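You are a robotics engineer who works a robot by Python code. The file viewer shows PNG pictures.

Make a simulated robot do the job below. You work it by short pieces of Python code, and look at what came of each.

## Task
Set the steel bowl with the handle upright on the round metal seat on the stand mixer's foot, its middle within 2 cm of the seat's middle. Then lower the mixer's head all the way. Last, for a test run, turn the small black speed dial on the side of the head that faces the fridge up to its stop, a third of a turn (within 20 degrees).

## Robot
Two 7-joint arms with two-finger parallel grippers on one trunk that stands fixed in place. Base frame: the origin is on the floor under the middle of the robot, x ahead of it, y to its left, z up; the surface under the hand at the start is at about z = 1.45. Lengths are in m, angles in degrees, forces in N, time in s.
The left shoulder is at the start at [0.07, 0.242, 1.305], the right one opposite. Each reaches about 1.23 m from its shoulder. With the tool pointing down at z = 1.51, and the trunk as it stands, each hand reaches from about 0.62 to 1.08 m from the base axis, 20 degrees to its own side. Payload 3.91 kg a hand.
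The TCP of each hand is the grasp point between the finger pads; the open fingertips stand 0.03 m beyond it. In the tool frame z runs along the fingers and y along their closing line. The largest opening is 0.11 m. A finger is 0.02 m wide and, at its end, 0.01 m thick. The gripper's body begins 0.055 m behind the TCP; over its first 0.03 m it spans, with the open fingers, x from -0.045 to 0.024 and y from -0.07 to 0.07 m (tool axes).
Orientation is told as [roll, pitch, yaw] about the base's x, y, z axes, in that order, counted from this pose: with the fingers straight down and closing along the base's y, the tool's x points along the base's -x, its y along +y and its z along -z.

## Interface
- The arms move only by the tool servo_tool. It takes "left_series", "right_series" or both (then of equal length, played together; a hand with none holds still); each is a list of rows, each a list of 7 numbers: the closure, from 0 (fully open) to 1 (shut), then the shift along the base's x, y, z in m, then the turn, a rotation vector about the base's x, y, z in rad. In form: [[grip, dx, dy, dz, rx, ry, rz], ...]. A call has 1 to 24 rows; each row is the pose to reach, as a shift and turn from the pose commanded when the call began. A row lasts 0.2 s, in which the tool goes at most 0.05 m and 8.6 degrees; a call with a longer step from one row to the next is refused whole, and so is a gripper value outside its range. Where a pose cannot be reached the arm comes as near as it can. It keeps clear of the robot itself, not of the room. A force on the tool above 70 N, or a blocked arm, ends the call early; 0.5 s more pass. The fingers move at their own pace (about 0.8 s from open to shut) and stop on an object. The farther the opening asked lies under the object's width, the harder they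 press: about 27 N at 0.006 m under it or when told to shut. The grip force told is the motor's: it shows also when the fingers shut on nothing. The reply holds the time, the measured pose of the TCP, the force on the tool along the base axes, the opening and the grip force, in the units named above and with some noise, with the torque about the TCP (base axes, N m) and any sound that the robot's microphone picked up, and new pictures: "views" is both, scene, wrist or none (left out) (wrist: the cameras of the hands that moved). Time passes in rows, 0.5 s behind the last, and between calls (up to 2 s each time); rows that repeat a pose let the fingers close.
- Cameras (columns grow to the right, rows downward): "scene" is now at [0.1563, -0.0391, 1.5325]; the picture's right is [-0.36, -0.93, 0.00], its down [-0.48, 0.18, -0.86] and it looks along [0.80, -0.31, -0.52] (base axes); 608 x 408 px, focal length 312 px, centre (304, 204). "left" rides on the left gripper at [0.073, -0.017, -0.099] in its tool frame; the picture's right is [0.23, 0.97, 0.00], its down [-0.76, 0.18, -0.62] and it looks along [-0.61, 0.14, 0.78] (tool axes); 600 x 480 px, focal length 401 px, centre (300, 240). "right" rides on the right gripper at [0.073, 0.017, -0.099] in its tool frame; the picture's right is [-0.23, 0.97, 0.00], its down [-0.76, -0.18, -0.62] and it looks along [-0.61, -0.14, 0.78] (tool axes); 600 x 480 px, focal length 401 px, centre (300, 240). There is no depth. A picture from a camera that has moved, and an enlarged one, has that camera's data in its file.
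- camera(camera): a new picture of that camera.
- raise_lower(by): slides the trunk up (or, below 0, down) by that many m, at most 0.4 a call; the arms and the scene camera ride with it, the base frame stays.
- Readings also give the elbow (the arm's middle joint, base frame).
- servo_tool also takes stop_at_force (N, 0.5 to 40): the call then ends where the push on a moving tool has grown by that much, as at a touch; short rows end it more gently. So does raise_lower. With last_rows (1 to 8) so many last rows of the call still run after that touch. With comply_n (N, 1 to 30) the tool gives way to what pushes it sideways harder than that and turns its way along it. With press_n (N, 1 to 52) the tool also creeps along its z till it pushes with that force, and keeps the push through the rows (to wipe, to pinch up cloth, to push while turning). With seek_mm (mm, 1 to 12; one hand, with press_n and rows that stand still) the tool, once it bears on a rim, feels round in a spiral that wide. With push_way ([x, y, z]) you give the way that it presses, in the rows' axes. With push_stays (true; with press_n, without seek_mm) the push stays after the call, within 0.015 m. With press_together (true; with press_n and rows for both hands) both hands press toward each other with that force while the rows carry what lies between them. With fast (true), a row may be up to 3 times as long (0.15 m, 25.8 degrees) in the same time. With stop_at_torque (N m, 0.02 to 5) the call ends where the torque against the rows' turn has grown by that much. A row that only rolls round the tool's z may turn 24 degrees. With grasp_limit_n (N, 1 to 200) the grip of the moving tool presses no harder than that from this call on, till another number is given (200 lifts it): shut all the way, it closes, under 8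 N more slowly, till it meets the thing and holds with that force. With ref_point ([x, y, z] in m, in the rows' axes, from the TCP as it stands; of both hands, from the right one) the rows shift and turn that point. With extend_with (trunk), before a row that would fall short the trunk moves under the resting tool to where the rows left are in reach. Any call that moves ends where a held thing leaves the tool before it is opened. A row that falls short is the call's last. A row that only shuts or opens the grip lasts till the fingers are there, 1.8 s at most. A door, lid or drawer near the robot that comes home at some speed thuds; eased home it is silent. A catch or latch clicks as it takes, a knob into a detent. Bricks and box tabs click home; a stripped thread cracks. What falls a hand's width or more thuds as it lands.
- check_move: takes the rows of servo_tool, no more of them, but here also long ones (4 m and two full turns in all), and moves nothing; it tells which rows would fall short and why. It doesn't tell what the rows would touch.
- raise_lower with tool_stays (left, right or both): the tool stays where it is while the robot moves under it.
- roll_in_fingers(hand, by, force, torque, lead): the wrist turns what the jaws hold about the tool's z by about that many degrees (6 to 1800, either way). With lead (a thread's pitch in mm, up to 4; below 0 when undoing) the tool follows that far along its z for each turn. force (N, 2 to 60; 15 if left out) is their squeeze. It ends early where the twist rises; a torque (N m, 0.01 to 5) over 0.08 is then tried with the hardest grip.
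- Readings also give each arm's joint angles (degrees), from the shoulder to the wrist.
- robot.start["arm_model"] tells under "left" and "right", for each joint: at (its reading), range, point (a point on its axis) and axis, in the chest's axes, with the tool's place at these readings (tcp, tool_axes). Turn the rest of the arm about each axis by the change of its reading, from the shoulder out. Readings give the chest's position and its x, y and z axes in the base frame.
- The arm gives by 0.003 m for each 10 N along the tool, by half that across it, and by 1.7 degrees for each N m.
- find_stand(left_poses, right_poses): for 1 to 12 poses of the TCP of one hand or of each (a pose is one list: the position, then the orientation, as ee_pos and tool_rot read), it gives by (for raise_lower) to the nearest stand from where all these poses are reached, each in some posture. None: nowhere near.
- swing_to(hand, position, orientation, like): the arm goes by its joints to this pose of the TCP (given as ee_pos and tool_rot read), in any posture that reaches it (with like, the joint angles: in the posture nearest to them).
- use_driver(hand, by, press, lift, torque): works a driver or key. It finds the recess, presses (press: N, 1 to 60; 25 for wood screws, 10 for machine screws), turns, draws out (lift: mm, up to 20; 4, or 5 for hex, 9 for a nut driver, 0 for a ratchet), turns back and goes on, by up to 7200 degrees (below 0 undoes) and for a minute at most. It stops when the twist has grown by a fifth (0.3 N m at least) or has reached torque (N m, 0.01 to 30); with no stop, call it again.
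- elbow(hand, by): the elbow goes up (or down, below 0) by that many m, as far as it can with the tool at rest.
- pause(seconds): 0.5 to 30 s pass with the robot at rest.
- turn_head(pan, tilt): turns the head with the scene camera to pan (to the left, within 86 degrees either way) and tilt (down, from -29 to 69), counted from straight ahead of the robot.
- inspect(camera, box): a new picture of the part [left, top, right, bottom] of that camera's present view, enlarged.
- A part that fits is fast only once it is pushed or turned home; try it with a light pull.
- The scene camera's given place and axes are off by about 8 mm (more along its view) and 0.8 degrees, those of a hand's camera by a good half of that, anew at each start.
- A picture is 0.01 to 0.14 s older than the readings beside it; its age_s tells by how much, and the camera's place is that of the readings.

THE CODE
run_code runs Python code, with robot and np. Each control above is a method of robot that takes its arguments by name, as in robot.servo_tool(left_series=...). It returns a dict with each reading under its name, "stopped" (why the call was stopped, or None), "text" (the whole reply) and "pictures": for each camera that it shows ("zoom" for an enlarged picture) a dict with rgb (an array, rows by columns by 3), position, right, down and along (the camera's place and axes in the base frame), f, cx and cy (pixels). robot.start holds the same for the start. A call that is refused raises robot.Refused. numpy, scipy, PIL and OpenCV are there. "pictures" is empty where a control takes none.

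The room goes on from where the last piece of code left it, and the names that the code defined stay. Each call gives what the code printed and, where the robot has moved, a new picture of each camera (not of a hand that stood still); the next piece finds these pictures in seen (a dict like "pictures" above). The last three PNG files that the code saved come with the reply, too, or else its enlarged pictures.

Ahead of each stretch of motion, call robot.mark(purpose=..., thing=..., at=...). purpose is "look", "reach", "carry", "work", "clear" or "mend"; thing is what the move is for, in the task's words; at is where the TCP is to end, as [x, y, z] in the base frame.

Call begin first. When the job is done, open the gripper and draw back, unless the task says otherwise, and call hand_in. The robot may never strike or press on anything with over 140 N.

Request:
begin()

```text
The code runs in /workdir/runs/start0.
time: 0.0
left_ee_pos: [0.533, -0.1067, 1.6698]
left_tool_rot: [0.2, 0.0, 0.0]
left_ft_force: [-0.7, 0.2, -0.3]
left_ft_torque: [0.03, -0.01, 0.02]
left_grip_width: 0.1099
left_finger_force: 0.0
left_joint angles: [133.5, 15.9, -79.3, 88.8, -46.5, 109.4, -95.1]
left_elbow: [0.448, 0.3531, 1.6746]
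right_ee_pos: [0.4929, -0.7399, 1.6389]
right_tool_rot: [0.1, 0.0, 0.0]
right_ft_force: [0.4, 0.1, -0.1]
right_ft_torque: [-0.01, 0.01, 0.0]
right_grip_width: 0.1101
right_finger_force: 0.1
right_joint angles: [122.3, 1.7, 64.0, 82.6, 58.3, 115.0, 81.0]
right_elbow: [0.5185, -0.2877, 1.6069]
trunk travel left (down, up): [-0.75, 0.19]
chest position: [0.0115, -0.0029, 1.3047]
chest axes: [[1.0, 0.0002, -0.0089], [-0.0002, 1.0, 0.0023], [0.0089, -0.0023, 1.0]]
head pan, tilt: [-21.0, 30.5]
at 0 s; pictures: scene, right, left
```

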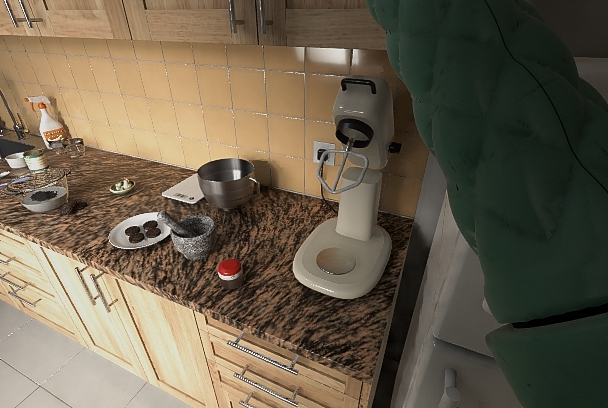

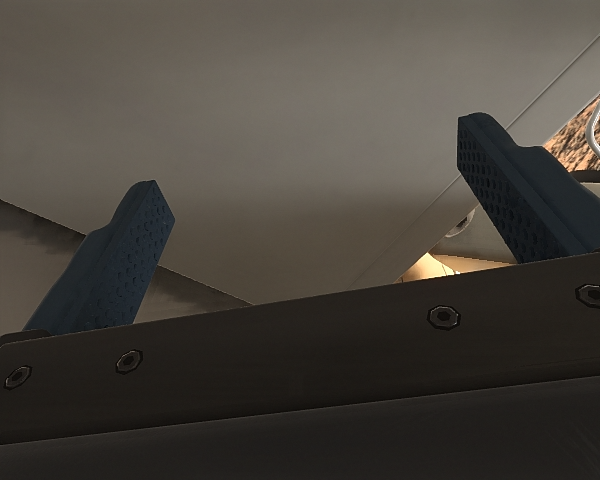

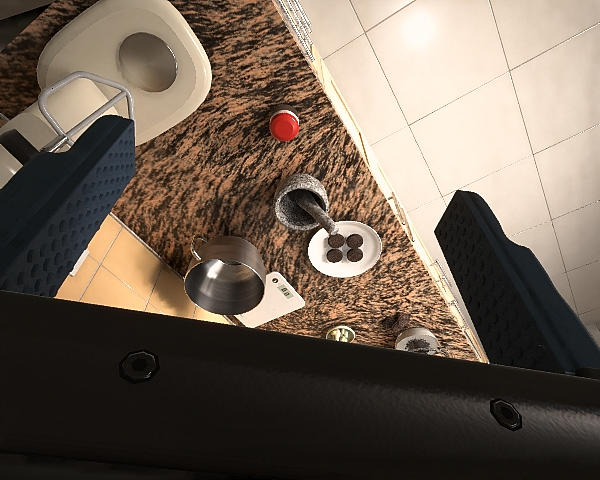

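```python
s=robot.start
print(s.keys())
for k,p in s['pictures'].items():
    print(k,{a:(np.round(b,4).tolist() if a!='rgb' else b.shape) for a,b in p.items()})
print(s['arm_model'])
from PIL import Image
def save(p,name,sc=1):
    im=Image.fromarray(p['rgb'] if isinstance(p,dict) else p)
    if sc!=1: im=im.resize((int(im.width*sc),int(im.height*sc)),Image.LANCZOS)
    im.save(name)
z1=robot.inspect(camera='scene',box=[270,60,430,310]); print(z1['text'])
z2=robot.inspect(camera='scene',box=[160,140,280,230])
z3=robot.inspect(camera='scene',box=[310,65,420,200])
for i,z in enumerate([z1,z2,z3]):
    print(z['pictures']['zoom']['rgb'].shape); save(z['pictures']['zoom'],f'z{i}.png')
```

```text
dict_keys(['stopped', 'text', 'time', 'left_ee_pos', 'left_tool_rot', 'left_ft_force', 'left_ft_torque', 'left_grip_width', 'left_finger_force', 'left_joint angles', 'left_elbow', 'right_ee_pos', 'right_tool_rot', 'right_ft_force', 'right_ft_torque', 'right_grip_width', 'right_finger_force', 'right_joint angles', 'right_elbow', 'trunk travel left (down, up)', 'chest position', 'chest axes', 'head pan, tilt', 'pictures', 'arm_model'])
scene {'position': [0.1563, -0.0391, 1.5325], 'right': [-0.3578, -0.9338, 0.001], 'down': [-0.4815, 0.1836, -0.857], 'along': [0.8, -0.3071, -0.5154], 'f': 311.9, 'cx': 304.0, 'cy': 204.0, 'age_s': 0.031, 'rgb': (408, 608, 3)}
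right {'position': [0.4219, -0.7226, 1.7379], 'right': [0.2254, 0.9742, -0.0011], 'down': [0.7622, -0.1757, 0.6231], 'along': [0.6069, -0.1414, -0.7822], 'f': 400.8, 'cx': 300.0, 'cy': 240.0, 'age_s': 0.038, 'rgb': (480, 600, 3)}
left {'position': [0.4614, -0.1232, 1.7697], 'right': [-0.2259, 0.9742, 0.0025], 'down': [0.7624, 0.1752, 0.623], 'along': [0.6064, 0.1426, -0.7822], 'f': 400.8, 'cx': 300.0, 'cy': 240.0, 'age_s': 0.034, 'rgb': (480, 600, 3)}
{'left': {'at': [133.46, 15.87, -79.25, 88.76, -46.5, 109.43, -95.11], 'range': [[-66.0, 170.0], [-23.0, 147.0], [-147.0, 147.0], [2.0, 144.0], [-164.0, 164.0], [-115.0, 115.0], [-172.0, 172.0]], 'point': [[0.0584, 0.1589, 0.0009], [0.0584, 0.2455, 0.0007], [0.1707, 0.2901, 0.109], [0.4351, 0.3592, 0.3735], [0.4733, 0.2203, 0.4519], [0.5001, -0.0982, 0.5664], [0.501, -0.0984, 0.5114]], 'axis': [[0.0, -1.0, 0.0023], [-0.6943, 0.0017, 0.7197], [-0.6923, -0.275, -0.6672], [0.7188, -0.181, -0.6712], [-0.0787, 0.9381, -0.3372], [0.9958, 0.0896, 0.0167], [-0.0171, 0.0035, 0.9998]], 'slides': [False, False, False, False, False, False, False], 'tcp': [0.5033, -0.0988, 0.3764], 'tool_axes': [[-0.9999, -0.0005, -0.0171], [-0.0004, 1.0, -0.0035], [0.0171, -0.0035, -0.9998]]}, 'right': {'at': [122.26, 1.65, 63.95, 82.58, 58.31, 115.05, 81.0], 'range': [[-66.0, 170.0], [-23.0, 147.0], [-147.0, 147.0], [2.0, 144.0], [-164.0, 164.0], [-115.0, 115.0], [-172.0, 172.0]], 'point': [[0.0584, -0.1528, 0.0016], [0.0584, -0.2395, 0.0018], [0.1947, -0.2439, 0.0896], [0.5032, -0.2877, 0.3078], [0.5117, -0.4271, 0.3937], [0.4612, -0.7303, 0.5377], [0.4621, -0.7305, 0.4827]], 'axis': [[0.0, -1.0, 0.0023], [0.5413, -0.002, -0.8408], [0.8405, -0.0276, 0.5412], [0.4757, -0.4407, -0.7612], [-0.1487, -0.8933, 0.4242], [0.9876, -0.1561, 0.0174], [0.017, -0.0037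, -0.9998]], 'slides': [False, False, False, False, False, False, False], 'tcp': [0.4644, -0.731, 0.3478], 'tool_axes': [[-0.9999, -0.0003, -0.017], [-0.0002, 1.0, -0.0037], [0.017, -0.0037, -0.9998]]}}
1.63 times; it has an f, cx and cy of its own
(408, 608, 3)
(408, 608, 3)
(408, 608, 3)
at 0 s; pictures: z0.png, z1.png, z2.png
```

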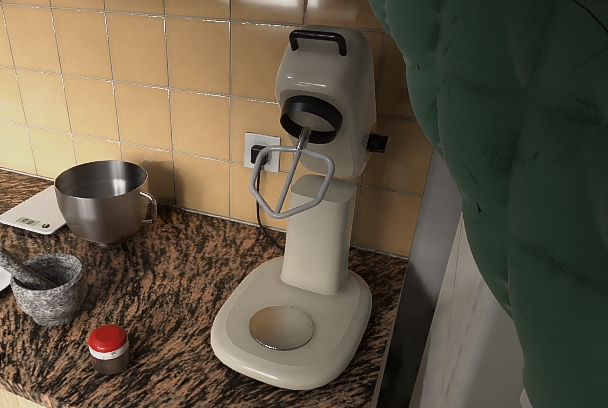

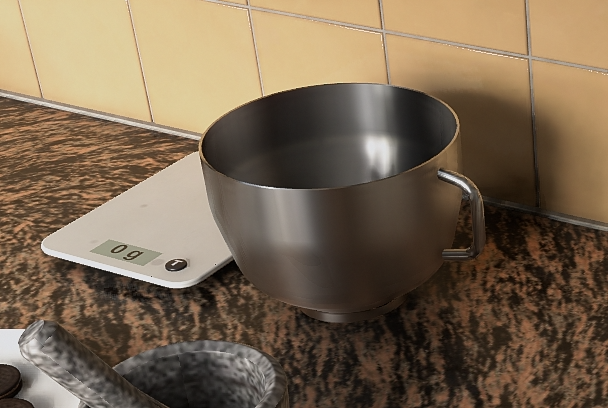

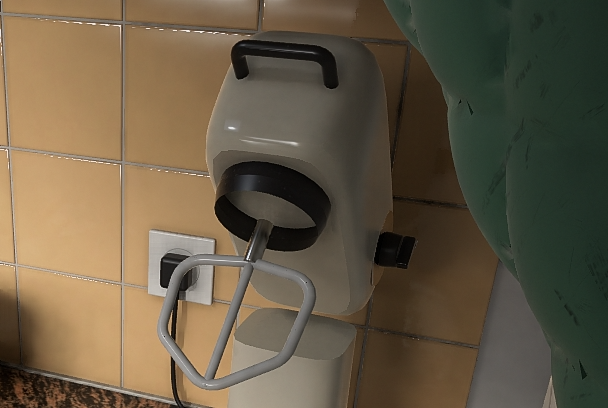

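```python
import cv2, pickle
def ray(p,u,v):
    d=np.array(p['along'])+np.array(p['right'])*(u-p['cx'])/p['f']+np.array(p['down'])*(v-p['cy'])/p['f']
    return np.array(p['position']),d/np.linalg.norm(d)
def proj(p,X):
    X=np.array(X,float)-np.array(p['position'])
    z=X@np.array(p['along'])
    return np.stack([p['cx']+p['f']*(X@np.array(p['right']))/z,p['cy']+p['f']*(X@np.array(p['down']))/z],-1)
def tri(*obs):
    A=np.zeros((3,3));b=np.zeros(3);R=[]
    for p,u,v in obs:
        o,d=ray(p,u,v);M=np.eye(3)-np.outer(d,d);A+=M;b+=M@o;R.append((o,M))
    X=np.linalg.solve(A,b)
    return np.round(X,4),[round(float(np.linalg.norm(M@(X-o))),4) for o,M in R]
def onz(p,u,v,z):
    o,d=ray(p,u,v);return np.round(o+d*(z-o[2])/d[2],4)
def zoom(cam,box,name=None):
    z=robot.inspect(camera=cam,box=box)['pictures']['zoom']
    if name: save(z,name)
    return z
S0=s['pictures']['scene'];L0=s['pictures']['left'];R0=s['pictures']['right']
Zs1,Zs2,Zs3=[z['pictures']['zoom'] for z in (z1,z2,z3)]
Zl1=zoom('left',[0,0,240,192],'z0.png')
Zl2=zoom('left',[160,220,310,340],'z1.png')
Zs4=zoom('scene',[280,210,410,305],'z2.png')
```

```text
at 0 s; pictures: z0.png, z1.png, z2.png
```

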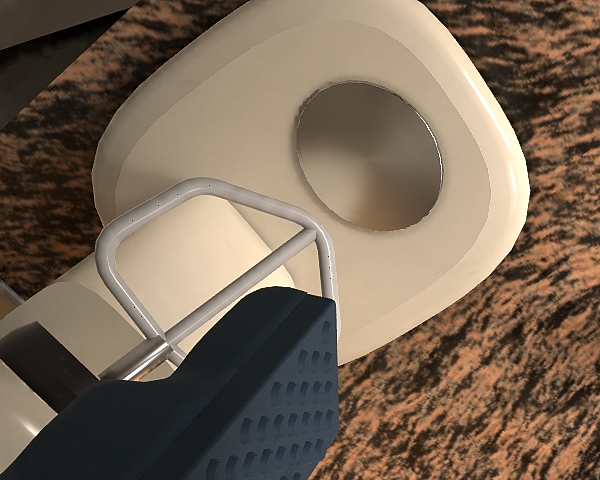

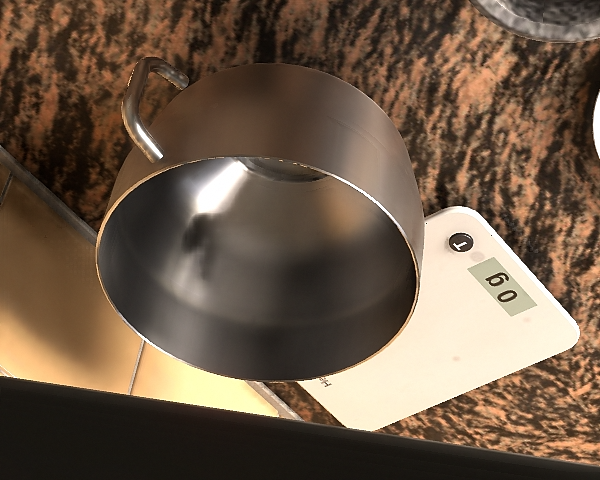

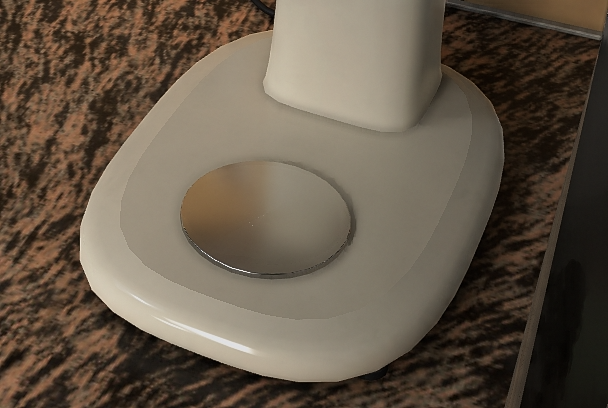

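```python
print('seat',tri((Zl1,369,156),(Zs4,266,217)))
print('T button',tri((Zl2,461,242),(Zs2,176,264)))
print('jar lid',tri((L0,285,126),(S0,229.5,266)))
print('beater tip',tri((Zl1,318,229),(Zs3,209,385)))
print('beater top',tri((Zl1,166,345),(Zs3,249,261)))
print('handle top',tri((Zl2,158,157),(Zs2,441,174)))
print('handle bottom',tri((Zl2,184,84),(Zs2,446,254)))
print('scale corner',tri((Zl2,579,335),(Zs2,42,245)))
from scipy.optimize import least_squares
def fitcircle(obs,x0):
    def res(x):
        r=[]
        for p,pts in obs:
            for u,v in pts:
                o,d=ray(p,u,v);X=o+d*(x[2]-o[2])/d[2]
                r.append(np.hypot(X[0]-x[0],X[1]-x[1])-x[3])
        return r
    r=least_squares(res,x0);return np.round(r.x,4),np.round(r.fun,4)
rimS=[(200,148),(215,121),(260,98),(320,85),(380,84),(430,95),(459,122),(440,154),(390,177),(320,189),(260,187),(215,170)]
rimL=[(96,255),(115,203),(170,166),(240,157),(320,171),(385,212),(417,270),(400,328),(350,367),(275,381),(190,365),(125,319)]
print(fitcircle([(Zs2,rimS),(Zl2,rimL)],[1,-.1,1.05,.1]))
seatS=[(181,213),(200,178),(260,160),(320,179),(350,217),(325,260),(270,275),(210,258)]
seatL=[(297,140),(312,95),(350,80),(405,100),(440,155),(432,207),(385,231),(325,205)]
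print(fitcircle([(Zs4,seatS),(Zl1,seatL)],[.7,-.3,.95,.05]))
```

```text
seat (array([ 0.7324, -0.3557,  0.9606]), [0.0009, 0.0009])
T button (array([ 1.2632, -0.0085,  0.9424]), [0.0005, 0.0005])
jar lid (array([ 0.7871, -0.0771,  0.9846]), [0.0, 0.0])
beater tip (array([ 0.6988, -0.3169,  1.1981]), [0.0007, 0.0007])
beater top (array([ 0.7516, -0.3732,  1.2674]), [0.0005, 0.0005])
handle top (array([ 1.1275, -0.2124,  1.0528]), [0.0004, 0.0004])
handle bottom (array([ 1.1265, -0.2098,  0.9838]), [0.0006, 0.0006])
scale corner (array([1.3404, 0.0967, 0.9413]), [0.0008, 0.0008])
(array([ 1.1963, -0.1428,  1.0695,  0.0983]), array([-0.0002,  0.0005,  0.0003,  0.0002,  0.0001,  0.0001,  0.0006,
        0.0004,  0.    ,  0.    ,  0.0011, -0.0004, -0.    ,  0.0003,
        0.0006, -0.0012, -0.0004, -0.0003,  0.0005, -0.0008,  0.0002,
       -0.    ,  0.0001, -0.0015]))
(array([ 0.7342, -0.3553,  0.9611,  0.0541]), array([-0.0001, -0.    ,  0.0008, -0.0016, -0.0006, -0.0014,  0.0003,
        0.0006, -0.0001,  0.0013,  0.0008,  0.0003, -0.0004, -0.0008,
       -0.    ,  0.0012]))
at 0 s; pictures: none, as the robot has not moved
```

```python
zc=0.92
for n,(u,v) in dict(e1=(0,227),e2=(200,311),e3=(368,378),w1=(90,148),w2=(290,191),w3=(413,219),r1=(390,300)).items():
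    print(n,onz(S0,u,v,zc))
for n,(u,v) in dict(e1=(272,0),e2=(400,224),e3=(480,362),w1=(112,214),w2=(180,276),r1=(0,52),r2=(55,0)).items():
    print('L',n,onz(L0,u,v,zc))
save(S0,'z0.png',2)
Zs5=zoom('scene',[370,120,430,170],'z1.png')
Zr1=zoom('right',[400,60,600,300],'z2.png')
```

```text
e1 [1.3328 0.6125 0.92  ]
e2 [0.7267 0.0118 0.92  ]
e3 [ 0.4387 -0.2835  0.92  ]
w1 [2.0704 0.4693 0.92  ]
w2 [ 1.2238 -0.3875  0.92  ]
w3 [ 0.874  -0.7268  0.92  ]
r1 [ 0.5913 -0.4386  0.92  ]
L e1 [ 0.5832 -0.1455  0.92  ]
L e2 [1.0089 0.2758 0.92  ]
L e3 [1.5202 0.7868 0.92  ]
L w1 [ 1.1452 -0.4592  0.92  ]
L w2 [ 1.3292 -0.279   0.92  ]
L r1 [ 0.7913 -0.6512  0.92  ]
L r2 [ 0.6729 -0.5329  0.92  ]
at 0 s; pictures: z0.png, z1.png, z2.png
```

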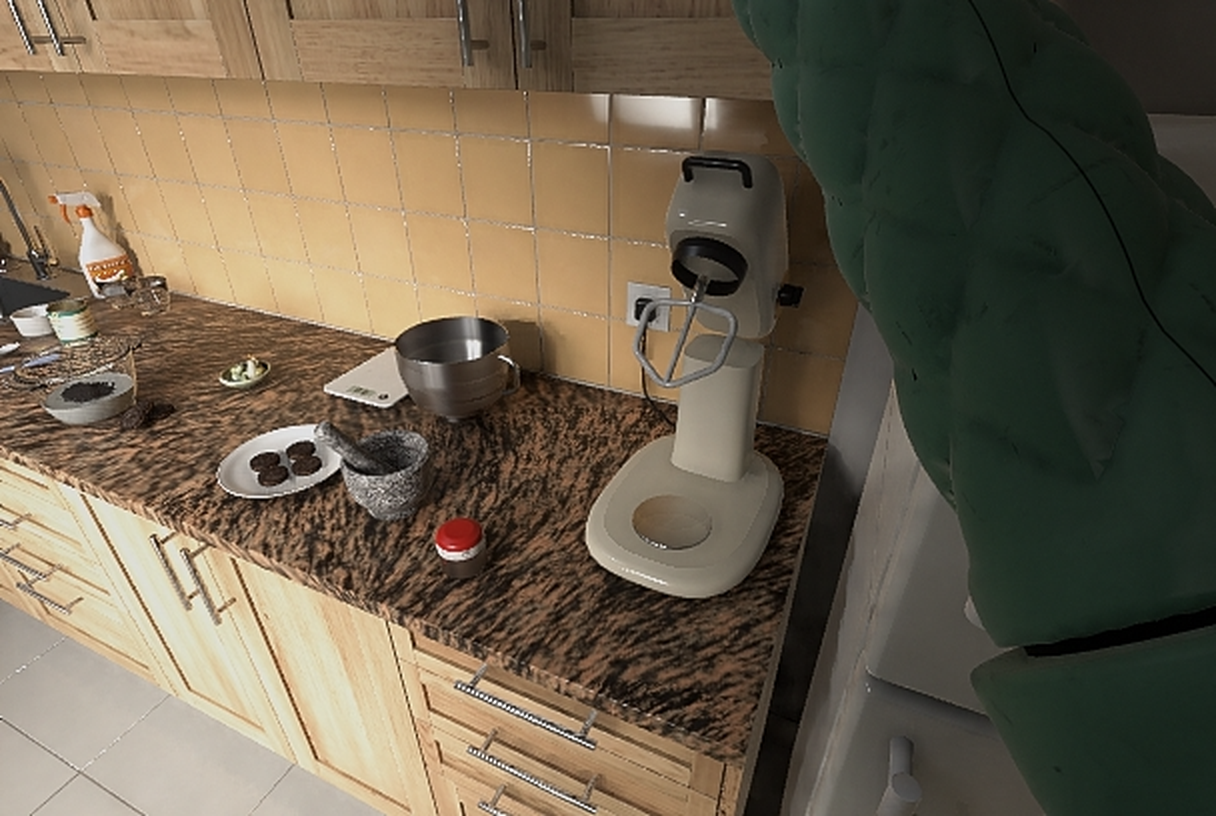

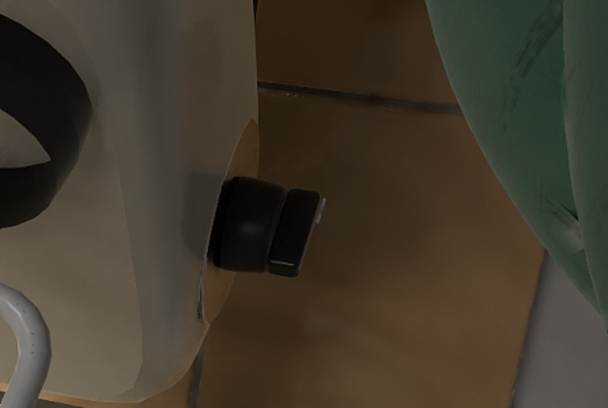

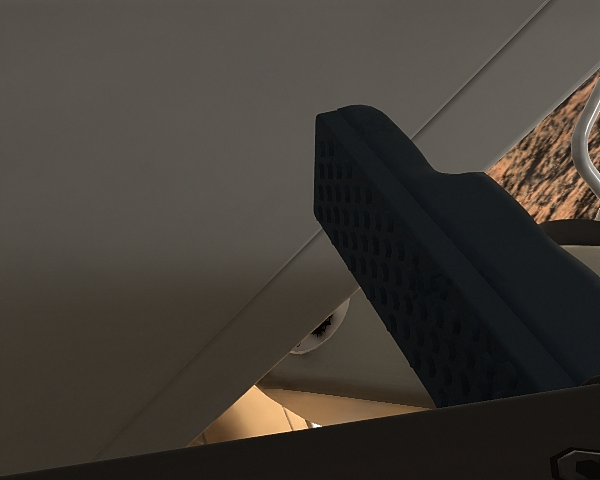

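```python
robot.mark(purpose='look',thing='wall cabinets and stand mixer',at=s['left_ee_pos'])
r=robot.turn_head(pan=-24,tilt=3)
print(r['text'])
S1=r['pictures']['scene']; save(S1,'z0.png',2)
print({a:(np.round(b,4).tolist() if a!='rgb' else b.shape) for a,b in S1.items()})
```

```text
time: 1.3
left_ee_pos: [0.5334, -0.1068, 1.6694]
left_tool_rot: [0.2, 0.1, 0.0]
left_ft_force: [-0.7, -0.5, -0.2]
left_ft_torque: [0.03, 0.01, -0.03]
left_grip_width: 0.1099
left_finger_force: 0.0
left_joint angles: [133.4, 15.8, -79.3, 88.7, -46.5, 109.5, -95.1]
left_elbow: [0.448, 0.3531, 1.6746]
right_ee_pos: [0.4932, -0.7401, 1.6389]
right_tool_rot: [0.1, 0.1, 0.0]
right_ft_force: [0.2, 0.3, 1.7]
right_ft_torque: [0.0, 0.02, -0.02]
right_grip_width: 0.1101
right_finger_force: 0.0
right_joint angles: [122.3, 1.7, 64.0, 82.5, 58.3, 115.1, 81.0]
right_elbow: [0.5175, -0.2916, 1.6056]
trunk travel left (down, up): [-0.75, 0.19]
chest position: [0.0115, -0.0029, 1.3047]
chest axes: [[1.0, 0.0, -0.0089], [0.0, 1.0, 0.0023], [0.0089, -0.0023, 1.0]]
head pan, tilt: [-24.1, 3.1]
{'position': [0.1569, -0.0452, 1.5815], 'right': [-0.4081, -0.9129, 0.0015], 'down': [-0.0577, 0.0242, -0.998], 'along': [0.9111, -0.4074, -0.0626], 'f': 311.9, 'cx': 304.0, 'cy': 204.0, 'age_s': 0.053, 'rgb': (408, 608, 3)}
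at 1 s; pictures: scene, z0.png
```

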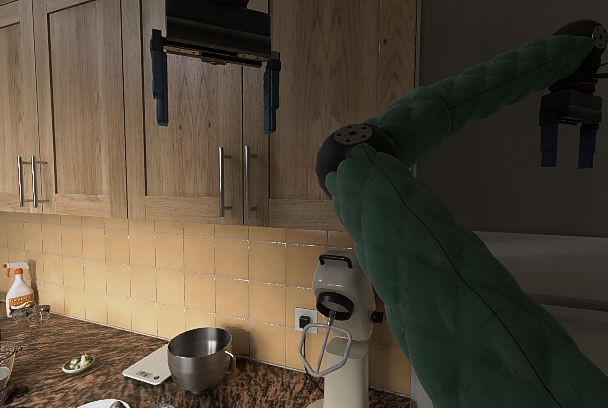

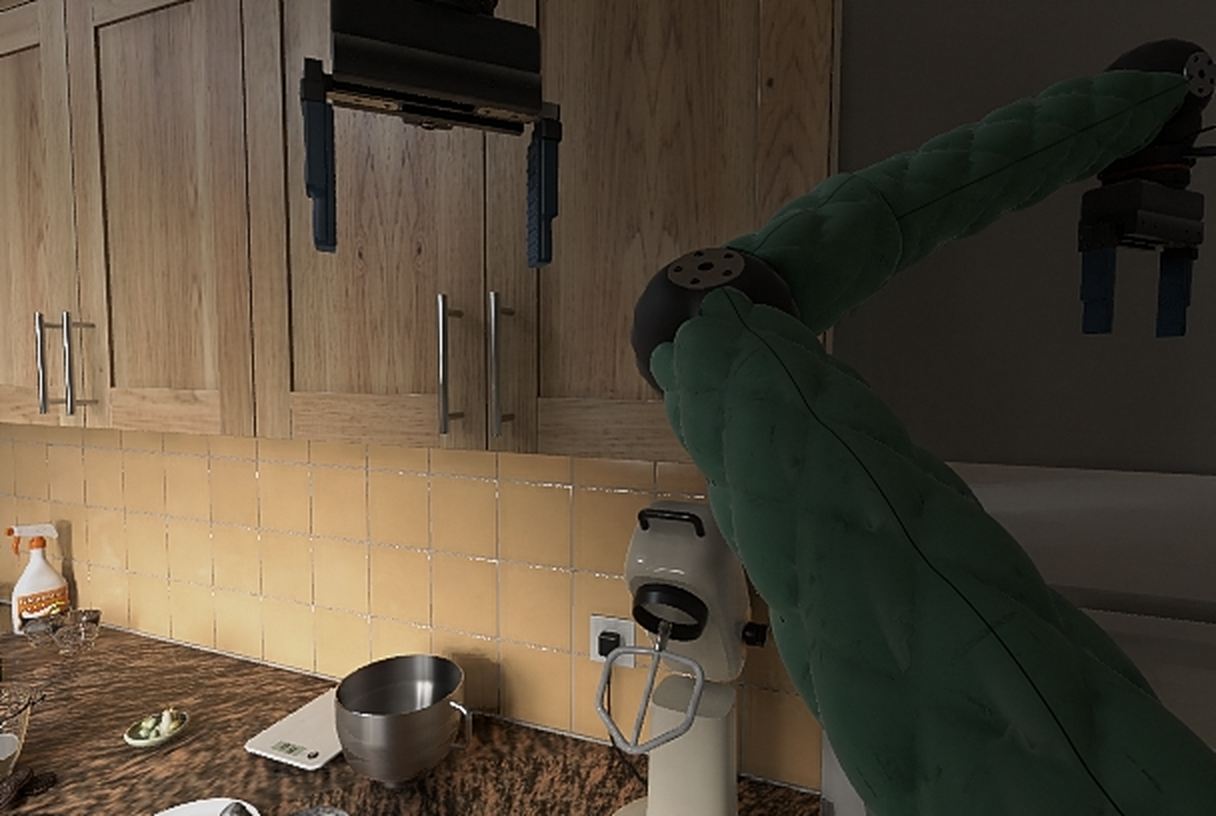

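```python
c=np.sqrt(.5)
U=np.array([c,c,0]);W=np.array([c,-c,0]);Z=np.array([0,0,1.])
def uw(X): X=np.array(X);return np.round([X@U,X@W,X[2]],4)
def xyz(u,w,z): return U*u+W*w+Z*z
def onplane(p,u,v,n,val):
    o,d=ray(p,u,v);return o+d*(val-o@n)/(d@n)
def T(*o):
    X,e=tri(*o);return uw(X),e
print('cab seam bottom',T((S0,258,45),(S1,244,224.5)))
print('cab handle bottom',T((S0,234,32.5),(S1,221.5,216)))
print('cab right edge on u=.10',uw(onplane(S1,417,40,U,.10)))
for w in (.78,.80,.82): print(w,uw(onplane(S1,244,224.5,W,w)),uw(onplane(S0,258,45,W,w)))
print('fridge top edge',[uw(onz(Zr1,u,v,1.45)) for u,v in [(190,443),(350,298),(598,68)]])
print('fridge top seam',[uw(onz(Zr1,u,v,1.45)) for u,v in [(95,458),(550,0)]])
print('fridge back?',[uw(onz(R0,u,v,1.45)) for u,v in [(0,200),(250,303)]])
Za=zoom('scene',[295,245,395,385],'z0.png')
Zb=zoom('scene',[500,10,608,180],'z1.png')
Zc=zoom('scene',[130,0,300,140],'z2.png')
for n,(u,v) in dict(hl=(237,47),hr=(329,55),hbl=(242,75),hbr=(332,84),ring=(272,200),btop=(249,261),btip=(209,385),bl=(165,325),bl2=(180,270),br=(312,285),br2=(287,360),dial=(410,252),dialbase=(378,249)).items():
    print(n,[uw(onplane(Zs3,u,v,U,uu)) for uu in (.17,.22,.268,.31)])
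```

```text
cab seam bottom (array([0.5332, 0.8731, 1.4724]), [0.0005, 0.0005])
cab handle bottom (array([0.5494, 0.7978, 1.5019]), [0.0014, 0.0014])
cab right edge on u=.10 [0.1    0.9027 1.9034]
0.78 [0.4749 0.78   1.4863] [0.4767 0.78   1.48  ]
0.8 [0.4873 0.8    1.4833] [0.489  0.8    1.4784]
0.82 [0.4997 0.82   1.4803] [0.5013 0.82   1.4768]
fridge top edge [array([0.0173, 0.9987, 1.45  ]), array([0.0187, 0.8948, 1.45  ]), array([0.0185, 0.7787, 1.45  ])]
fridge top seam [array([-0.0168,  1.0324,  1.45  ]), array([-0.0162,  0.7735,  1.45  ])]
fridge back? [array([-0.3311,  1.1025,  1.45  ]), array([-0.0912,  1.1037,  1.45  ])]
hl [array([0.17  , 0.4174, 1.4843]), array([0.22  , 0.5777, 1.4566]), array([0.268 , 0.7315, 1.4301]), array([0.31  , 0.8661, 1.4068])]
hr [array([0.17  , 0.5429, 1.4622]), array([0.22  , 0.7751, 1.4219]), array([0.268 , 0.9981, 1.3832]), array([0.31  , 1.1932, 1.3494])]
hbl [array([0.17  , 0.4242, 1.4753]), array([0.22  , 0.5883, 1.4425]), array([0.268 , 0.7458, 1.411 ]), array([0.31  , 0.8837, 1.3834])]
hbr [array([0.17  , 0.555 , 1.4487]), array([0.22  , 0.7943, 1.4006]), array([0.268 , 1.0239, 1.3544]), array([0.31  , 1.2249, 1.314 ])]
ring [array([0.17  , 0.4721, 1.4227]), array([0.22  , 0.6638, 1.3597]), array([0.268 , 0.8478, 1.2992]), array([0.31  , 1.0088, 1.2463])]
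btop [array([0.17  , 0.4474, 1.4077]), array([0.22  , 0.6248, 1.3361]), array([0.268 , 0.7952, 1.2673]), array([0.31  , 0.9442, 1.2071])]
btip [array([0.17  , 0.4091, 1.3764]), array([0.22  , 0.5647, 1.2868]), array([0.268 , 0.7139, 1.2008]), array([0.31  , 0.8446, 1.1255])]
bl [array([0.17  , 0.3655, 1.4178]), array([0.22  , 0.4959, 1.352 ]), array([0.268 , 0.6211, 1.2888]), array([0.31  , 0.7307, 1.2335])]
bl2 [array([0.17  , 0.3762, 1.4305]), array([0.22  , 0.5127, 1.3719]), array([0.268 , 0.6439, 1.3157]), array([0.31  , 0.7586, 1.2665])]
br [array([0.17  , 0.5611, 1.3547]), array([0.22  , 0.8037, 1.2527]), array([0.268 , 1.0367, 1.1548]), array([0.31  , 1.2406, 1.0691])]
br2 [array([0.17  , 0.5242, 1.3316]), array([0.22  , 0.7458, 1.2163]), array([0.268 , 0.9585, 1.1057]), array([0.31  , 1.1446, 1.0088])]
dial [array([0.17  , 0.9636, 1.2311]), array([0.22  , 1.4373, 1.0582]), array([0.268 , 1.8921, 0.8921]), array([0.31  , 2.29  , 0.7468])]
dialbase [array([0.17  , 0.7641, 1.3028]), array([0.22  , 1.1232, 1.171 ]), array([0.268 , 1.4681, 1.0445]), array([0.31  , 1.7698, 0.9338])]
at 1 s; pictures: z0.png, z1.png, z2.png
```

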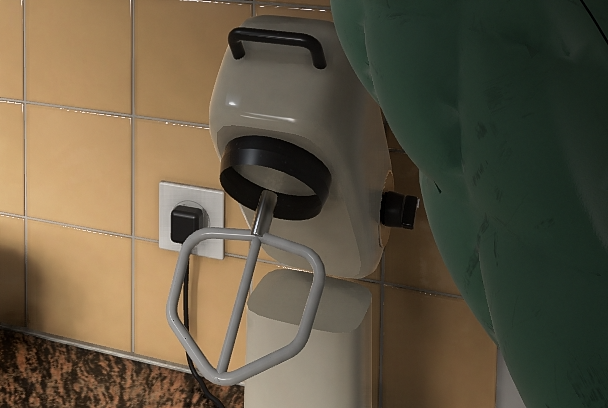

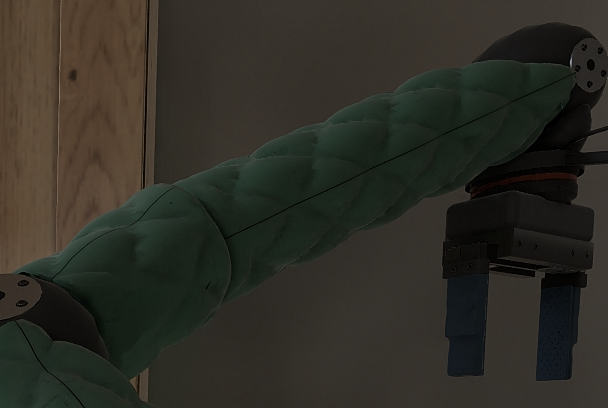

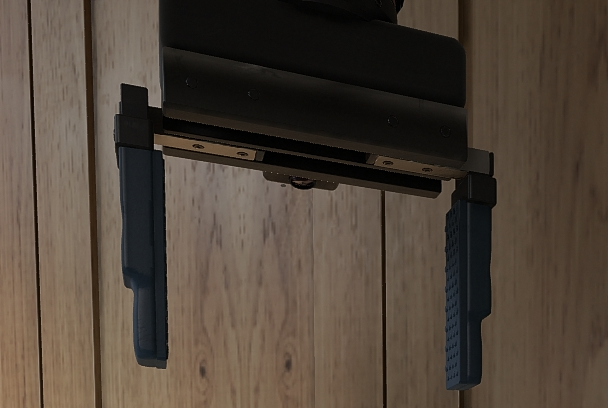

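```python
from scipy.spatial.transform import Rotation as Rot, Slerp
R0m=np.diag([-1.,1,-1])
def rpy2R(r): return Rot.from_euler('xyz',r,degrees=True).as_matrix()@R0m
def R2rpy(R): return np.round(Rot.from_matrix(R@R0m.T).as_euler('xyz',degrees=True),2)
AM=s['arm_model']['left']
chest_p=np.array(s['chest position']);chest_R=np.array(s['chest axes']).T
def fk(q,am=AM):
    R=np.eye(3);t=np.zeros(3);pts=[]
    for i in range(7):
        p=np.array(am['point'][i]);a=np.array(am['axis'][i]);a=a/np.linalg.norm(a)
        pts.append(R@p+t)
        Ri=Rot.from_rotvec(a*np.radians(q[i]-am['at'][i])).as_matrix()
        t=R@(p-Ri@p)+t;R=R@Ri
    tcp=R@np.array(am['tcp'])+t;Rt=R@np.array(am['tool_axes']).T
    return chest_p+chest_R@tcp,chest_R@Rt,[chest_p+chest_R@p for p in pts]
p,R,pts=fk(s['left_joint angles']);print(p,R2rpy(R),np.round(pts,3))
lo,hi=np.array(AM['range']).T
def ik(P,R,q0,reg=1e-5):
    q0=np.clip(q0,lo+.01,hi-.01)
    def f(q):
        p,Rq,_=fk(q);return np.r_[p-P,0.2*Rot.from_matrix(Rq@R.T).as_rotvec(),reg*(q-q0)]
    r=least_squares(f,q0,bounds=(lo,hi));return r.x,np.linalg.norm(r.fun[:3]),np.degrees(np.linalg.norm(r.fun[3:6])/.2)
def Rhp(h,pitch,up=True):
    h,pitch=np.radians([h,pitch]);f=np.array([np.cos(h),np.sin(h),0])
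    z=f*np.cos(pitch)-Z*np.sin(pitch);x=f*np.sin(pitch)+Z*np.cos(pitch)
    if not up:x=-x
    return np.c_[x,np.cross(z,x),z]
def dirv(a): return np.array([np.cos(np.radians(a)),np.sin(np.radians(a)),0])
cmdP=np.array(s['left_ee_pos']);cmdR=rpy2R(s['left_tool_rot'])
def row(g,P,R): return [float(g)]+(np.array(P)-cmdP).tolist()+Rot.from_matrix(R@cmdR.T).as_rotvec().tolist()
B=np.array([1.1963,-0.1428,1.0695])
for h in (10,20,30):
    G=B+dirv(h+90)*.097-Z*.012;Rg=Rhp(h,45)
    rows=[row(.4,[.85,-.06,1.33],Slerp([0,1],Rot.from_matrix([cmdR,Rg]))(.65).as_matrix()),row(.4,G+Z*.1,Rg),row(.4,G,Rg)]
    print(h,G,robot.check_move(left_series=rows))
q=np.array(s['left_joint angles']);Rg=Rhp(20,45);G=B+dirv(110)*.097-Z*.012
for t in np.linspace(0,1,11):
    q,e,er=ik(cmdP+(G-cmdP)*t,Slerp([0,1],Rot.from_matrix([cmdR,Rg]))(t).as_matrix(),q);print(np.round(q),round(e,4),round(er,1),np.round(fk(q)[2][3],2))
```

```text
[ 0.51812173 -0.10226012  1.67629407] [-0.06 -0.51  0.07] [[ 0.07   0.156  1.305]
 [ 0.07   0.243  1.305]
 [ 0.183  0.287  1.413]
 [ 0.45   0.356  1.675]
 [ 0.489  0.217  1.753]
 [ 0.516 -0.102  1.866]
 [ 0.517 -0.102  1.811]]
10 [ 1.17945613 -0.04727365  1.0575    ] {'stopped': None, 'text': 'left hand would fall short: row 1, 2, 3 (row 1: joint 6, 7 at its end (1 is at the shoulder); short by 0.179 m and 42.0 degrees; another posture of the arm reaches the last pose; with extend_with the robot looks for a place from which the rows are in reach)', 'left hand would fall short': 'row 1, 2, 3 (row 1: joint 6, 7 at its end (1 is at the shoulder); short by 0.179 m and 42.0 degrees; another posture of the arm reaches the last pose; with extend_with the robot looks for a place from which the rows are in reach)', 'pictures': {}}
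20 [ 1.16312405 -0.05164982  1.0575    ] {'stopped': None, 'text': 'left hand would fall short: row 1, 2, 3 (row 1: joint 6, 7 at its end (1 is at the shoulder); short by 0.167 m and 37.0 degrees; another posture of the arm reaches the last pose; with extend_with the robot looks for a place from which the rows are in reach)', 'left hand would fall short': 'row 1, 2, 3 (row 1: joint 6, 7 at its end (1 is at the shoulder); short by 0.167 m and 37.0 degrees; another posture of the arm reaches the last pose; with extend_with the robot looks for a place from which the rows are in reach)', 'pictures': {}}
30 [ 1.1478     -0.05879554  1.0575    ] {'stopped': None, 'text': 'left hand would fall short: row 1, 2, 3 (row 1: joint 6, 7 at its end (1 is at the shoulder); short by 0.154 m and 33.0 degrees; another posture of the arm reaches the last pose; with extend_with the robot looks for a place from which the rows are in reach)', 'left hand would fall short': 'row 1, 2, 3 (row 1: joint 6, 7 at its end (1 is at the shoulder); short by 0.154 m and 33.0 degrees; another posture of the arm reaches the last pose; with extend_with the robot looks for a place from which the rows are in reach)', 'pictures': {}}
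[133.  15. -80.  88. -47. 110. -96.] 0.0 0.0 [0.46 0.35 1.67]
[ 127.   14.  -82.   87.  -54.  113. -114.] 0.0 0.0 [0.49 0.34 1.63]
[ 123.   13.  -86.   85.  -62.  115. -134.] 0.0 0.0 [0.52 0.33 1.6 ]
[ 120.   11.  -90.   82.  -71.  115. -155.] 0.0 0.0 [0.54 0.31 1.57]
[ 114.   10.  -91.   80.  -84.  115. -172.] 0.0031 1.9 [0.56 0.3  1.52]
[ 114.    9. -101.   82.  -90.  105. -172.] 0.0273 18.4 [0.56 0.3  1.52]
[ 132.   -2. -136.   88.  -90.   66. -172.] 0.0369 31.4 [0.49 0.2  1.65]
[ 130.   -6. -147.   88. -108.   50. -172.] 0.0398 36.8 [0.5  0.17 1.63]
[ 121.   -2. -147.   84. -131.   43. -172.] 0.0393 42.6 [0.55 0.2  1.56]
[ 111.    3. -147.   70. -164.   21. -172.] 0.0218 46.8 [0.59 0.25 1.47]
[ 102.    0. -147.   55. -164.   10. -172.] 0.022 49.9 [0.61 0.22 1.39]
at 1 s; pictures: scene
```

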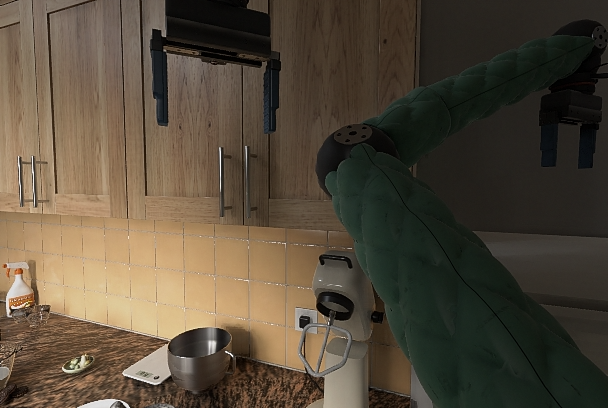

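```python
chest_p=np.array(s['chest position'])+np.array([.0145,-.005,-.006])
def Rapp(t,h=20,pitch=45):
    ax=np.cross(-Z,dirv(h))
    return Rot.from_rotvec(ax*np.radians(90-pitch)*t).as_matrix()@Rot.from_euler('z',(h-180)*t,degrees=True).as_matrix()@R0m
for h in (10,20,30):
    G=B+dirv(h+90)*.097-Z*.012;Rg=Rhp(h,45)
    rows=[row(.4,[.68,-.09,1.52],Rapp(.35,h)),row(.4,[.85,-.07,1.36],Rapp(.7,h)),row(.4,G+Z*.12-dirv(h)*.08,Rg),row(.4,G,Rg)]
    print(h,G,robot.check_move(left_series=rows)['text'])
q=np.array(s['left_joint angles']);Rg=Rhp(20,45);G=B+dirv(110)*.097-Z*.012
P1=G+Z*.12-dirv(20)*.08
for t in np.linspace(0,1,11):
    q,e,er=ik(cmdP+(P1-cmdP)*t,Rapp(t),q);print(np.round(q),round(e,4),round(er,1),uw(fk(q)[2][3]),uw(fk(q)[2][5]))
```

```text
10 [ 1.17945613 -0.04727365  1.0575    ] left hand would fall short: row 2, 3, 4 (row 2: joint 7 at its end (1 is at the shoulder); short by 0.194 m and 51.0 degrees; another posture of the arm reaches the last pose; with extend_with the robot looks for a place from which the rows are in reach)
20 [ 1.16312405 -0.05164982  1.0575    ] left hand would fall short: row 2, 3, 4 (row 2: joint 7 at its end (1 is at the shoulder); short by 0.183 m and 46.0 degrees; another posture of the arm reaches the last pose; with extend_with the robot looks for a place from which the rows are in reach)
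30 [ 1.1478     -0.05879554  1.0575    ] left hand would fall short: row 2, 3, 4 (row 2: joint 6, 7 at its end (1 is at the shoulder); short by 0.167 m and 39.0 degrees; another posture of the arm reaches the last pose; with extend_with the robot looks for a place from which the rows are in reach)
[133.  16. -79.  89. -46. 109. -95.] 0.0 0.0 [0.5765 0.0801 1.6691] [0.3014 0.4524 1.8598]
[ 128.   16.  -80.   90.  -56.  109. -114.] 0.0 0.0 [0.5995 0.1006 1.6339] [0.3291 0.4834 1.81  ]
[ 124.   16.  -81.   91.  -65.  108. -133.] 0.0 0.0 [0.6175 0.1172 1.6011] [0.3569 0.5144 1.759 ]
[ 120.   16.  -84.   90.  -74.  105. -152.] 0.0 0.0 [0.6308 0.1309 1.5716] [0.3848 0.5455 1.7069]
[ 117.   16.  -87.   89.  -82.  102. -171.] 0.0 0.0 [0.6397 0.1435 1.5457] [0.413  0.5767 1.6536]
[ 118.   16.  -95.   92.  -90.   94. -172.] 0.02 14.9 [0.6396 0.1439 1.5454] [0.4158 0.59   1.584 ]
[ 142.    3. -135.   98.  -90.   51. -172.] 0.0291 26.6 [0.481  0.1378 1.7106] [0.4239 0.5796 1.4821]
[ 142.   -3. -147.   97. -107.   35. -172.] 0.0312 30.3 [0.4423 0.1813 1.7043] [0.4655 0.5864 1.411 ]
[ 134.   -1. -147.   94. -128.   34. -172.] 0.0325 35.5 [0.4978 0.2033 1.6512] [0.5108 0.6019 1.3486]
[ 125.    3. -147.   86. -154.   25. -172.] 0.0241 42.3 [0.5583 0.2126 1.5849] [0.5874 0.6182 1.2928]
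[ 118.    3. -147.   75. -164.   15. -172.] 0.0183 48.7 [0.58   0.2379 1.5226] [0.6437 0.6549 1.2529]
at 1 s; pictures: scene
```

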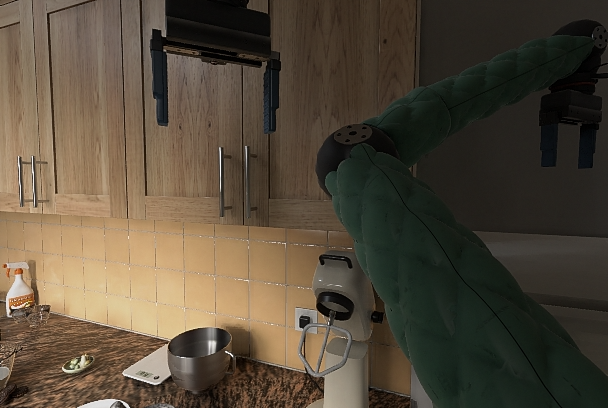

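```python
def Rapp(t,h=20,pitch=45,yaw=200):
    ax=np.cross(-Z,dirv(h))
    return Rot.from_rotvec(ax*np.radians(90-pitch)*t).as_matrix()@Rot.from_euler('z',yaw*t,degrees=True).as_matrix()@R0m
def Rside(phi,alpha,camfridge=True):
    # tool points into the wall, phi deg downward, and alpha deg toward +u
    phi,alpha=np.radians([phi,alpha]);f=W*np.cos(phi)-Z*np.sin(phi)
    z=f*np.cos(alpha)+U*np.sin(alpha);x=-U*np.cos(alpha)+f*np.sin(alpha)
    if not camfridge:x=-x
    return np.c_[x,np.cross(z,x),z]
def slerp(A,Bm,t): return Slerp([0,1],Rot.from_matrix([A,Bm]))(t).as_matrix()
SEAT=np.array([.7342,-.3553,.961])
for up in (True,False):
    print('camera up',up)
    q=np.array(s['left_joint angles']);Rg=Rhp(20,45,up)
    for t in np.linspace(0,1,11):
        q,e,er=ik(cmdP+(P1-cmdP)*t,Rapp(t,yaw=200 if up else 20),q)
    keys=[('pre',P1,Rg),('grasp',G,Rg),('mid',xyz(.6,.8,1.13),Rhp(-20,45,up)),('place',SEAT+dirv(25)*.097+Z*.137,Rhp(-65,45,up)),('out',xyz(.42,.68,1.25),Rhp(-55,30,up)),
      ('handle',xyz(.268,.83,1.41),Rside(-5,0)),('down',xyz(.268,.683,1.234),Rside(-5,0)),('pre dial',xyz(.13,.7,1.3),Rside(40,10)),('dial0',xyz(.18,.9,1.21),Rside(75,28)),('dial1',xyz(.18,.9,1.21),Rside(15,28)),('dial2',xyz(.18,.9,1.21),Rside(-45,28))]
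    Pp,Rp=P1,Rg
    for n,P,R in keys:
        for t in np.linspace(0,1,8)[1:]:
            q,e,er=ik(Pp+(P-Pp)*t,slerp(Rp,R,t),q)
        Pp,Rp=P,R
        print(n,np.round(q),round(e,4),round(er,1),uw(fk(q)[2][3]),uw(fk(q)[2][5]))
    yaw=200 if up else 20
    rows=[row(.4,[.68,-.09,1.52],Rapp(.35,yaw=yaw)),row(.4,[.85,-.07,1.36],Rapp(.7,yaw=yaw))]+[row(.4,P,R) for n,P,R in keys[:7]]
    print(robot.check_move(left_series=rows)['text'])
```

```text
camera up True
pre [ 109.   -1. -128.   57. -100.   60.   86.] 0.0 0.0 [0.5661 0.2876 1.4494] [0.5917 0.7683 1.3119]
grasp [  94.   -7. -129.   34. -100.   53.   76.] 0.0 0.0 [0.5415 0.3332 1.3174] [0.6642 0.8021 1.1919]
mid [ 111.    7. -126.   79. -109.   36.   72.] 0.0 0.0 [0.6177 0.2275 1.4694] [0.5433 0.6782 1.2644]
place [ 106.    4. -118.   87.  -89.   21.   24.] 0.0 0.0 [0.6004 0.262  1.4325] [0.4051 0.6773 1.2324]
out [ 108.   24. -105.  109. -127.   30.   59.] 0.0 0.0 [0.7065 0.1004 1.4441] [0.4487 0.518  1.345 ]
handle [  67.   -7.  -53.   95. -164.   49.  -55.] 0.0048 6.4 [0.516  0.3096 1.1097] [0.2893 0.6411 1.4087]
down [  17.  -23.  -32.  116. -164.   49. -109.] 0.0044 4.6 [0.1854 0.1741 0.8387] [0.2861 0.4943 1.2102]
pre dial [ 133.   -9. -108.  106. -112.   52.    2.] 0.0 0.0 [0.4249 0.2556 1.6494] [0.097  0.5567 1.4204]
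dial0 [  97.  -23.  -90.   60. -114.   91.  -50.] 0.023 6.3 [0.3933 0.4042 1.3596] [0.1148 0.8201 1.3717]
dial1 [  92.  -18.  -98.   77. -164.   77.   -2.] 0.0 0.0 [0.4438 0.3885 1.3162] [0.0908 0.7379 1.2535]
dial2 [ 112.  -23. -121.   82. -164.   89.   59.] 0.0589 27.3 [0.3818 0.3856 1.4609] [0.1051 0.7117 1.2005]
left hand would fall short: row 3, 4, 5, 8, 9 (row 3: joint 7 at its end (1 is at the shoulder); short by 0.116 m and 117.0 degrees; another posture of the arm reaches the last pose; with extend_with the robot looks for a place from which the rows are in reach)
camera up False
pre [ 103.    2. -114.   57. -112.   67.  -96.] 0.0 0.0 [0.5956 0.2761 1.4027] [0.5916 0.7684 1.3119]
grasp [  91.   -4. -115.   34. -112.   57. -105.] 0.0 0.0 [0.5541 0.3244 1.2927] [0.6642 0.8022 1.1919]
mid [ 103.   12. -113.   79. -116.   45. -114.] 0.0 0.0 [0.6536 0.2103 1.4038] [0.5432 0.6783 1.2644]
place [  99.    7. -109.   87.  -96.   29. -157.] 0.0 0.0 [0.6261 0.2513 1.375 ] [0.405  0.6773 1.2324]
out [ 102.   25.  -99.  109. -125.   34. -127.] 0.0 0.0 [0.7181 0.0996 1.3997] [0.4485 0.5179 1.3451]
handle [  67.   -7.  -53.   95. -164.   49.  -55.] 0.0048 6.4 [0.5152 0.3097 1.1089] [0.2894 0.6411 1.4086]
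down [  17.  -23.  -32.  116. -164.   49. -109.] 0.0044 4.6 [0.1854 0.1741 0.8387] [0.2861 0.4943 1.2102]
pre dial [ 133.   -9. -108.  106. -112.   52.    2.] 0.0 0.0 [0.4249 0.2556 1.6494] [0.097  0.5567 1.4204]
dial0 [  97.  -23.  -90.   60. -114.   91.  -50.] 0.023 6.3 [0.3933 0.4042 1.3596] [0.1148 0.8201 1.3717]
dial1 [  92.  -18.  -98.   77. -164.   77.   -2.] 0.0 0.0 [0.4438 0.3885 1.3162] [0.0908 0.7379 1.2535]
dial2 [ 112.  -23. -121.   82. -164.   89.   59.] 0.0589 27.3 [0.3818 0.3856 1.4609] [0.1051 0.7117 1.2005]
left hand would fall short: row 8, 9 (row 8: joint 5 at its end (1 is at the shoulder); short by 0.033 m and 13.0 degrees; another posture of the arm reaches the last pose; with extend_with the robot looks for a place from which the rows are in reach)
at 1 s; pictures: scene
```

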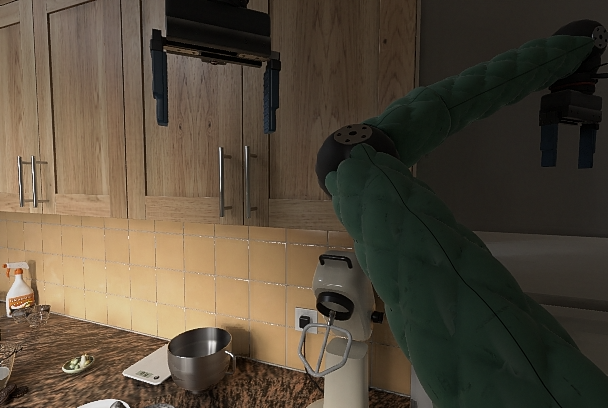

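```python
print('fridge top back',[uw(onz(S1,u,v,1.45)) for u,v in [(480,231),(600,237)]])
print('fridge top front?',[uw(onz(S1,u,v,1.45)) for u,v in [(530,292),(600,297),(545,304),(600,310),(600,370)]])
print('fridge rear edge',[uw(onplane(Zs1,u,v,W,1.10)) for u,v in [(463,213),(410,400)]])
print('tile end',[uw(onplane(Zs1,u,v,W,1.138)) for u,v in [(433,150),(409,258)]])
print('mortar rim',tri((S0,193,227),(L0,300,208)))
print('pestle tip',tri((S0,161,215),(L0,333,229)))
Zd=zoom('scene',[480,220,608,408],'z0.png')
im=(255*(S0['rgb']/255.)**.6).astype(np.uint8);save(im[150:,350:],'z1.png',3)
Zl3=zoom('left',[250,90,400,290],'z2.png')
```

```text
fridge top back [array([-0.0745,  1.1448,  1.45  ]), array([-0.3412,  1.1404,  1.45  ])]
fridge top front? [array([-0.0465,  0.5931,  1.45  ]), array([-0.1179,  0.6025,  1.45  ]), array([-0.0497,  0.553 ,  1.45  ]), array([-0.0979,  0.5539,  1.45  ]), array([-0.0415,  0.4183,  1.45  ])]
fridge rear edge [array([0.0223, 1.1   , 1.0684]), array([0.0274, 1.1   , 0.5489])]
tile end [array([0.0999, 1.138 , 1.1696]), array([0.1004, 1.138 , 0.9212])]
mortar rim (array([ 0.959 , -0.0051,  1.0112]), [0.0009, 0.0009])
pestle tip (array([0.9578, 0.0682, 1.0702]), [0.0006, 0.0006])
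at 1 s; pictures: z0.png, z1.png, z2.png
```

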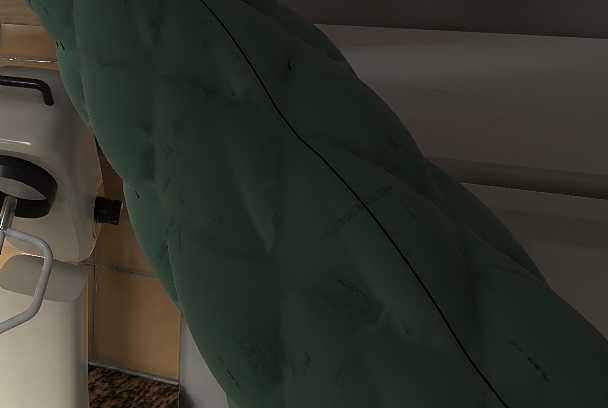

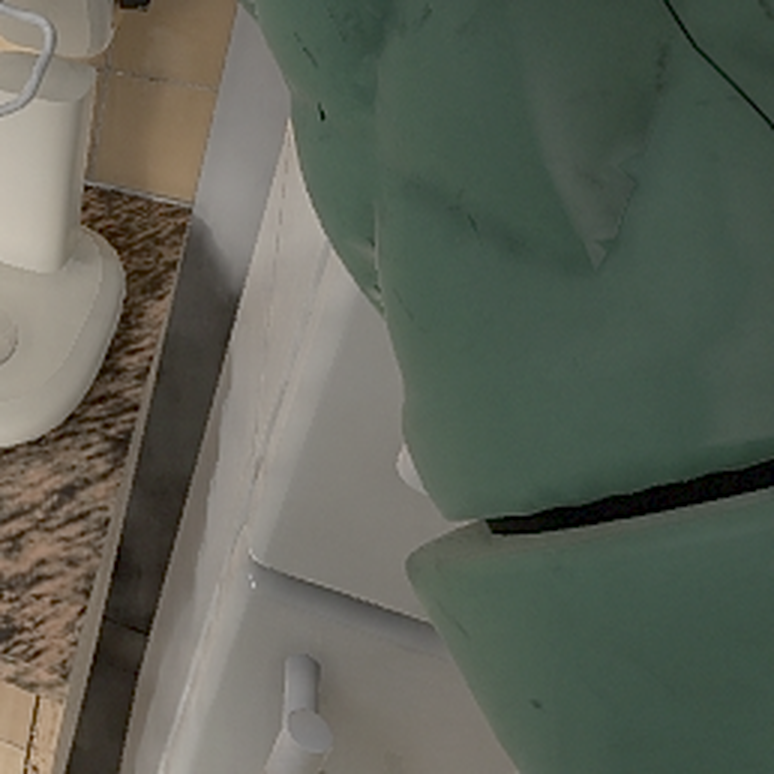

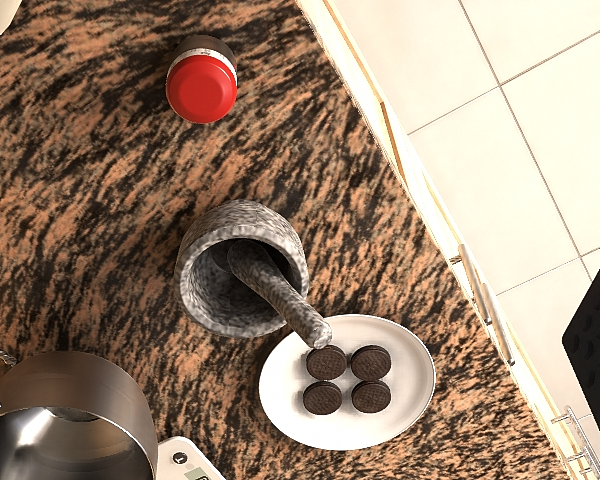

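```python
cmdG=0.0
def brief(r,h='left'):
    print('stop',r['stopped'],'| pos',r[h+'_ee_pos'],'uw',uw(r[h+'_ee_pos']).tolist(),'rot',r[h+'_tool_rot'],'\n F',r[h+'_ft_force'],'T',r[h+'_ft_torque'],'w',r[h+'_grip_width'],'ff',r[h+'_finger_force'],'\n q',r[h+'_joint angles'],'elbow uw',uw(r[h+'_elbow']).tolist(),'chest',r['chest position'])
def play(poses,**kw):
    global cmdP,cmdR,cmdG,last
    r=robot.servo_tool(left_series=[row(g,P,R) for g,P,R in poses],**kw)
    if r['stopped']:
        cmdP=np.array(r['left_ee_pos']);cmdR=rpy2R(r['left_tool_rot'])
    else:
        cmdG,cmdP,cmdR=poses[-1][0],np.array(poses[-1][1],float),poses[-1][2]
    last=r;brief(r);return r
def ease(n,a=.2):
    t=np.linspace(0,1,n+1)[1:];v=1/(1-a)
    return np.where(t<a,v*t*t/(2*a),np.where(t>1-a,1-v*(1-t)**2/(2*a),v*(t-a/2)))
def line(P,R,g,n):
    P=np.array(P,float)
    return [(cmdG+(g-cmdG)*t,cmdP+(P-cmdP)*t,slerp(cmdR,R,min(t,1))) for t in ease(n)]
robot.mark(purpose='reach',thing='steel bowl with the handle',at=G.tolist())
r=robot.turn_head(pan=-20,tilt=26);S2=r['pictures']['scene']
r=play(line([.93,-.085,1.32],Rapp(.5,yaw=20),.35,14),views='both')
L1=robot.camera(camera='left')['pictures']['left']
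```

```text
stop None | pos [0.9261, -0.0843, 1.3226] uw [0.5952, 0.7145, 1.3226] rot [4.1, -22.3, 8.8] 
 F [-0.3, -0.3, 0.8] T [0.03, 0.01, 0.02] w 0.0708 ff 0.0 
 q [115.6, 10.7, -107.3, 75.0, -85.4, 81.6, -108.1] elbow uw [0.6121, 0.1754, 1.5257] chest [0.0134, -0.004, 1.3036]
at 7 s; pictures: scene, left
```

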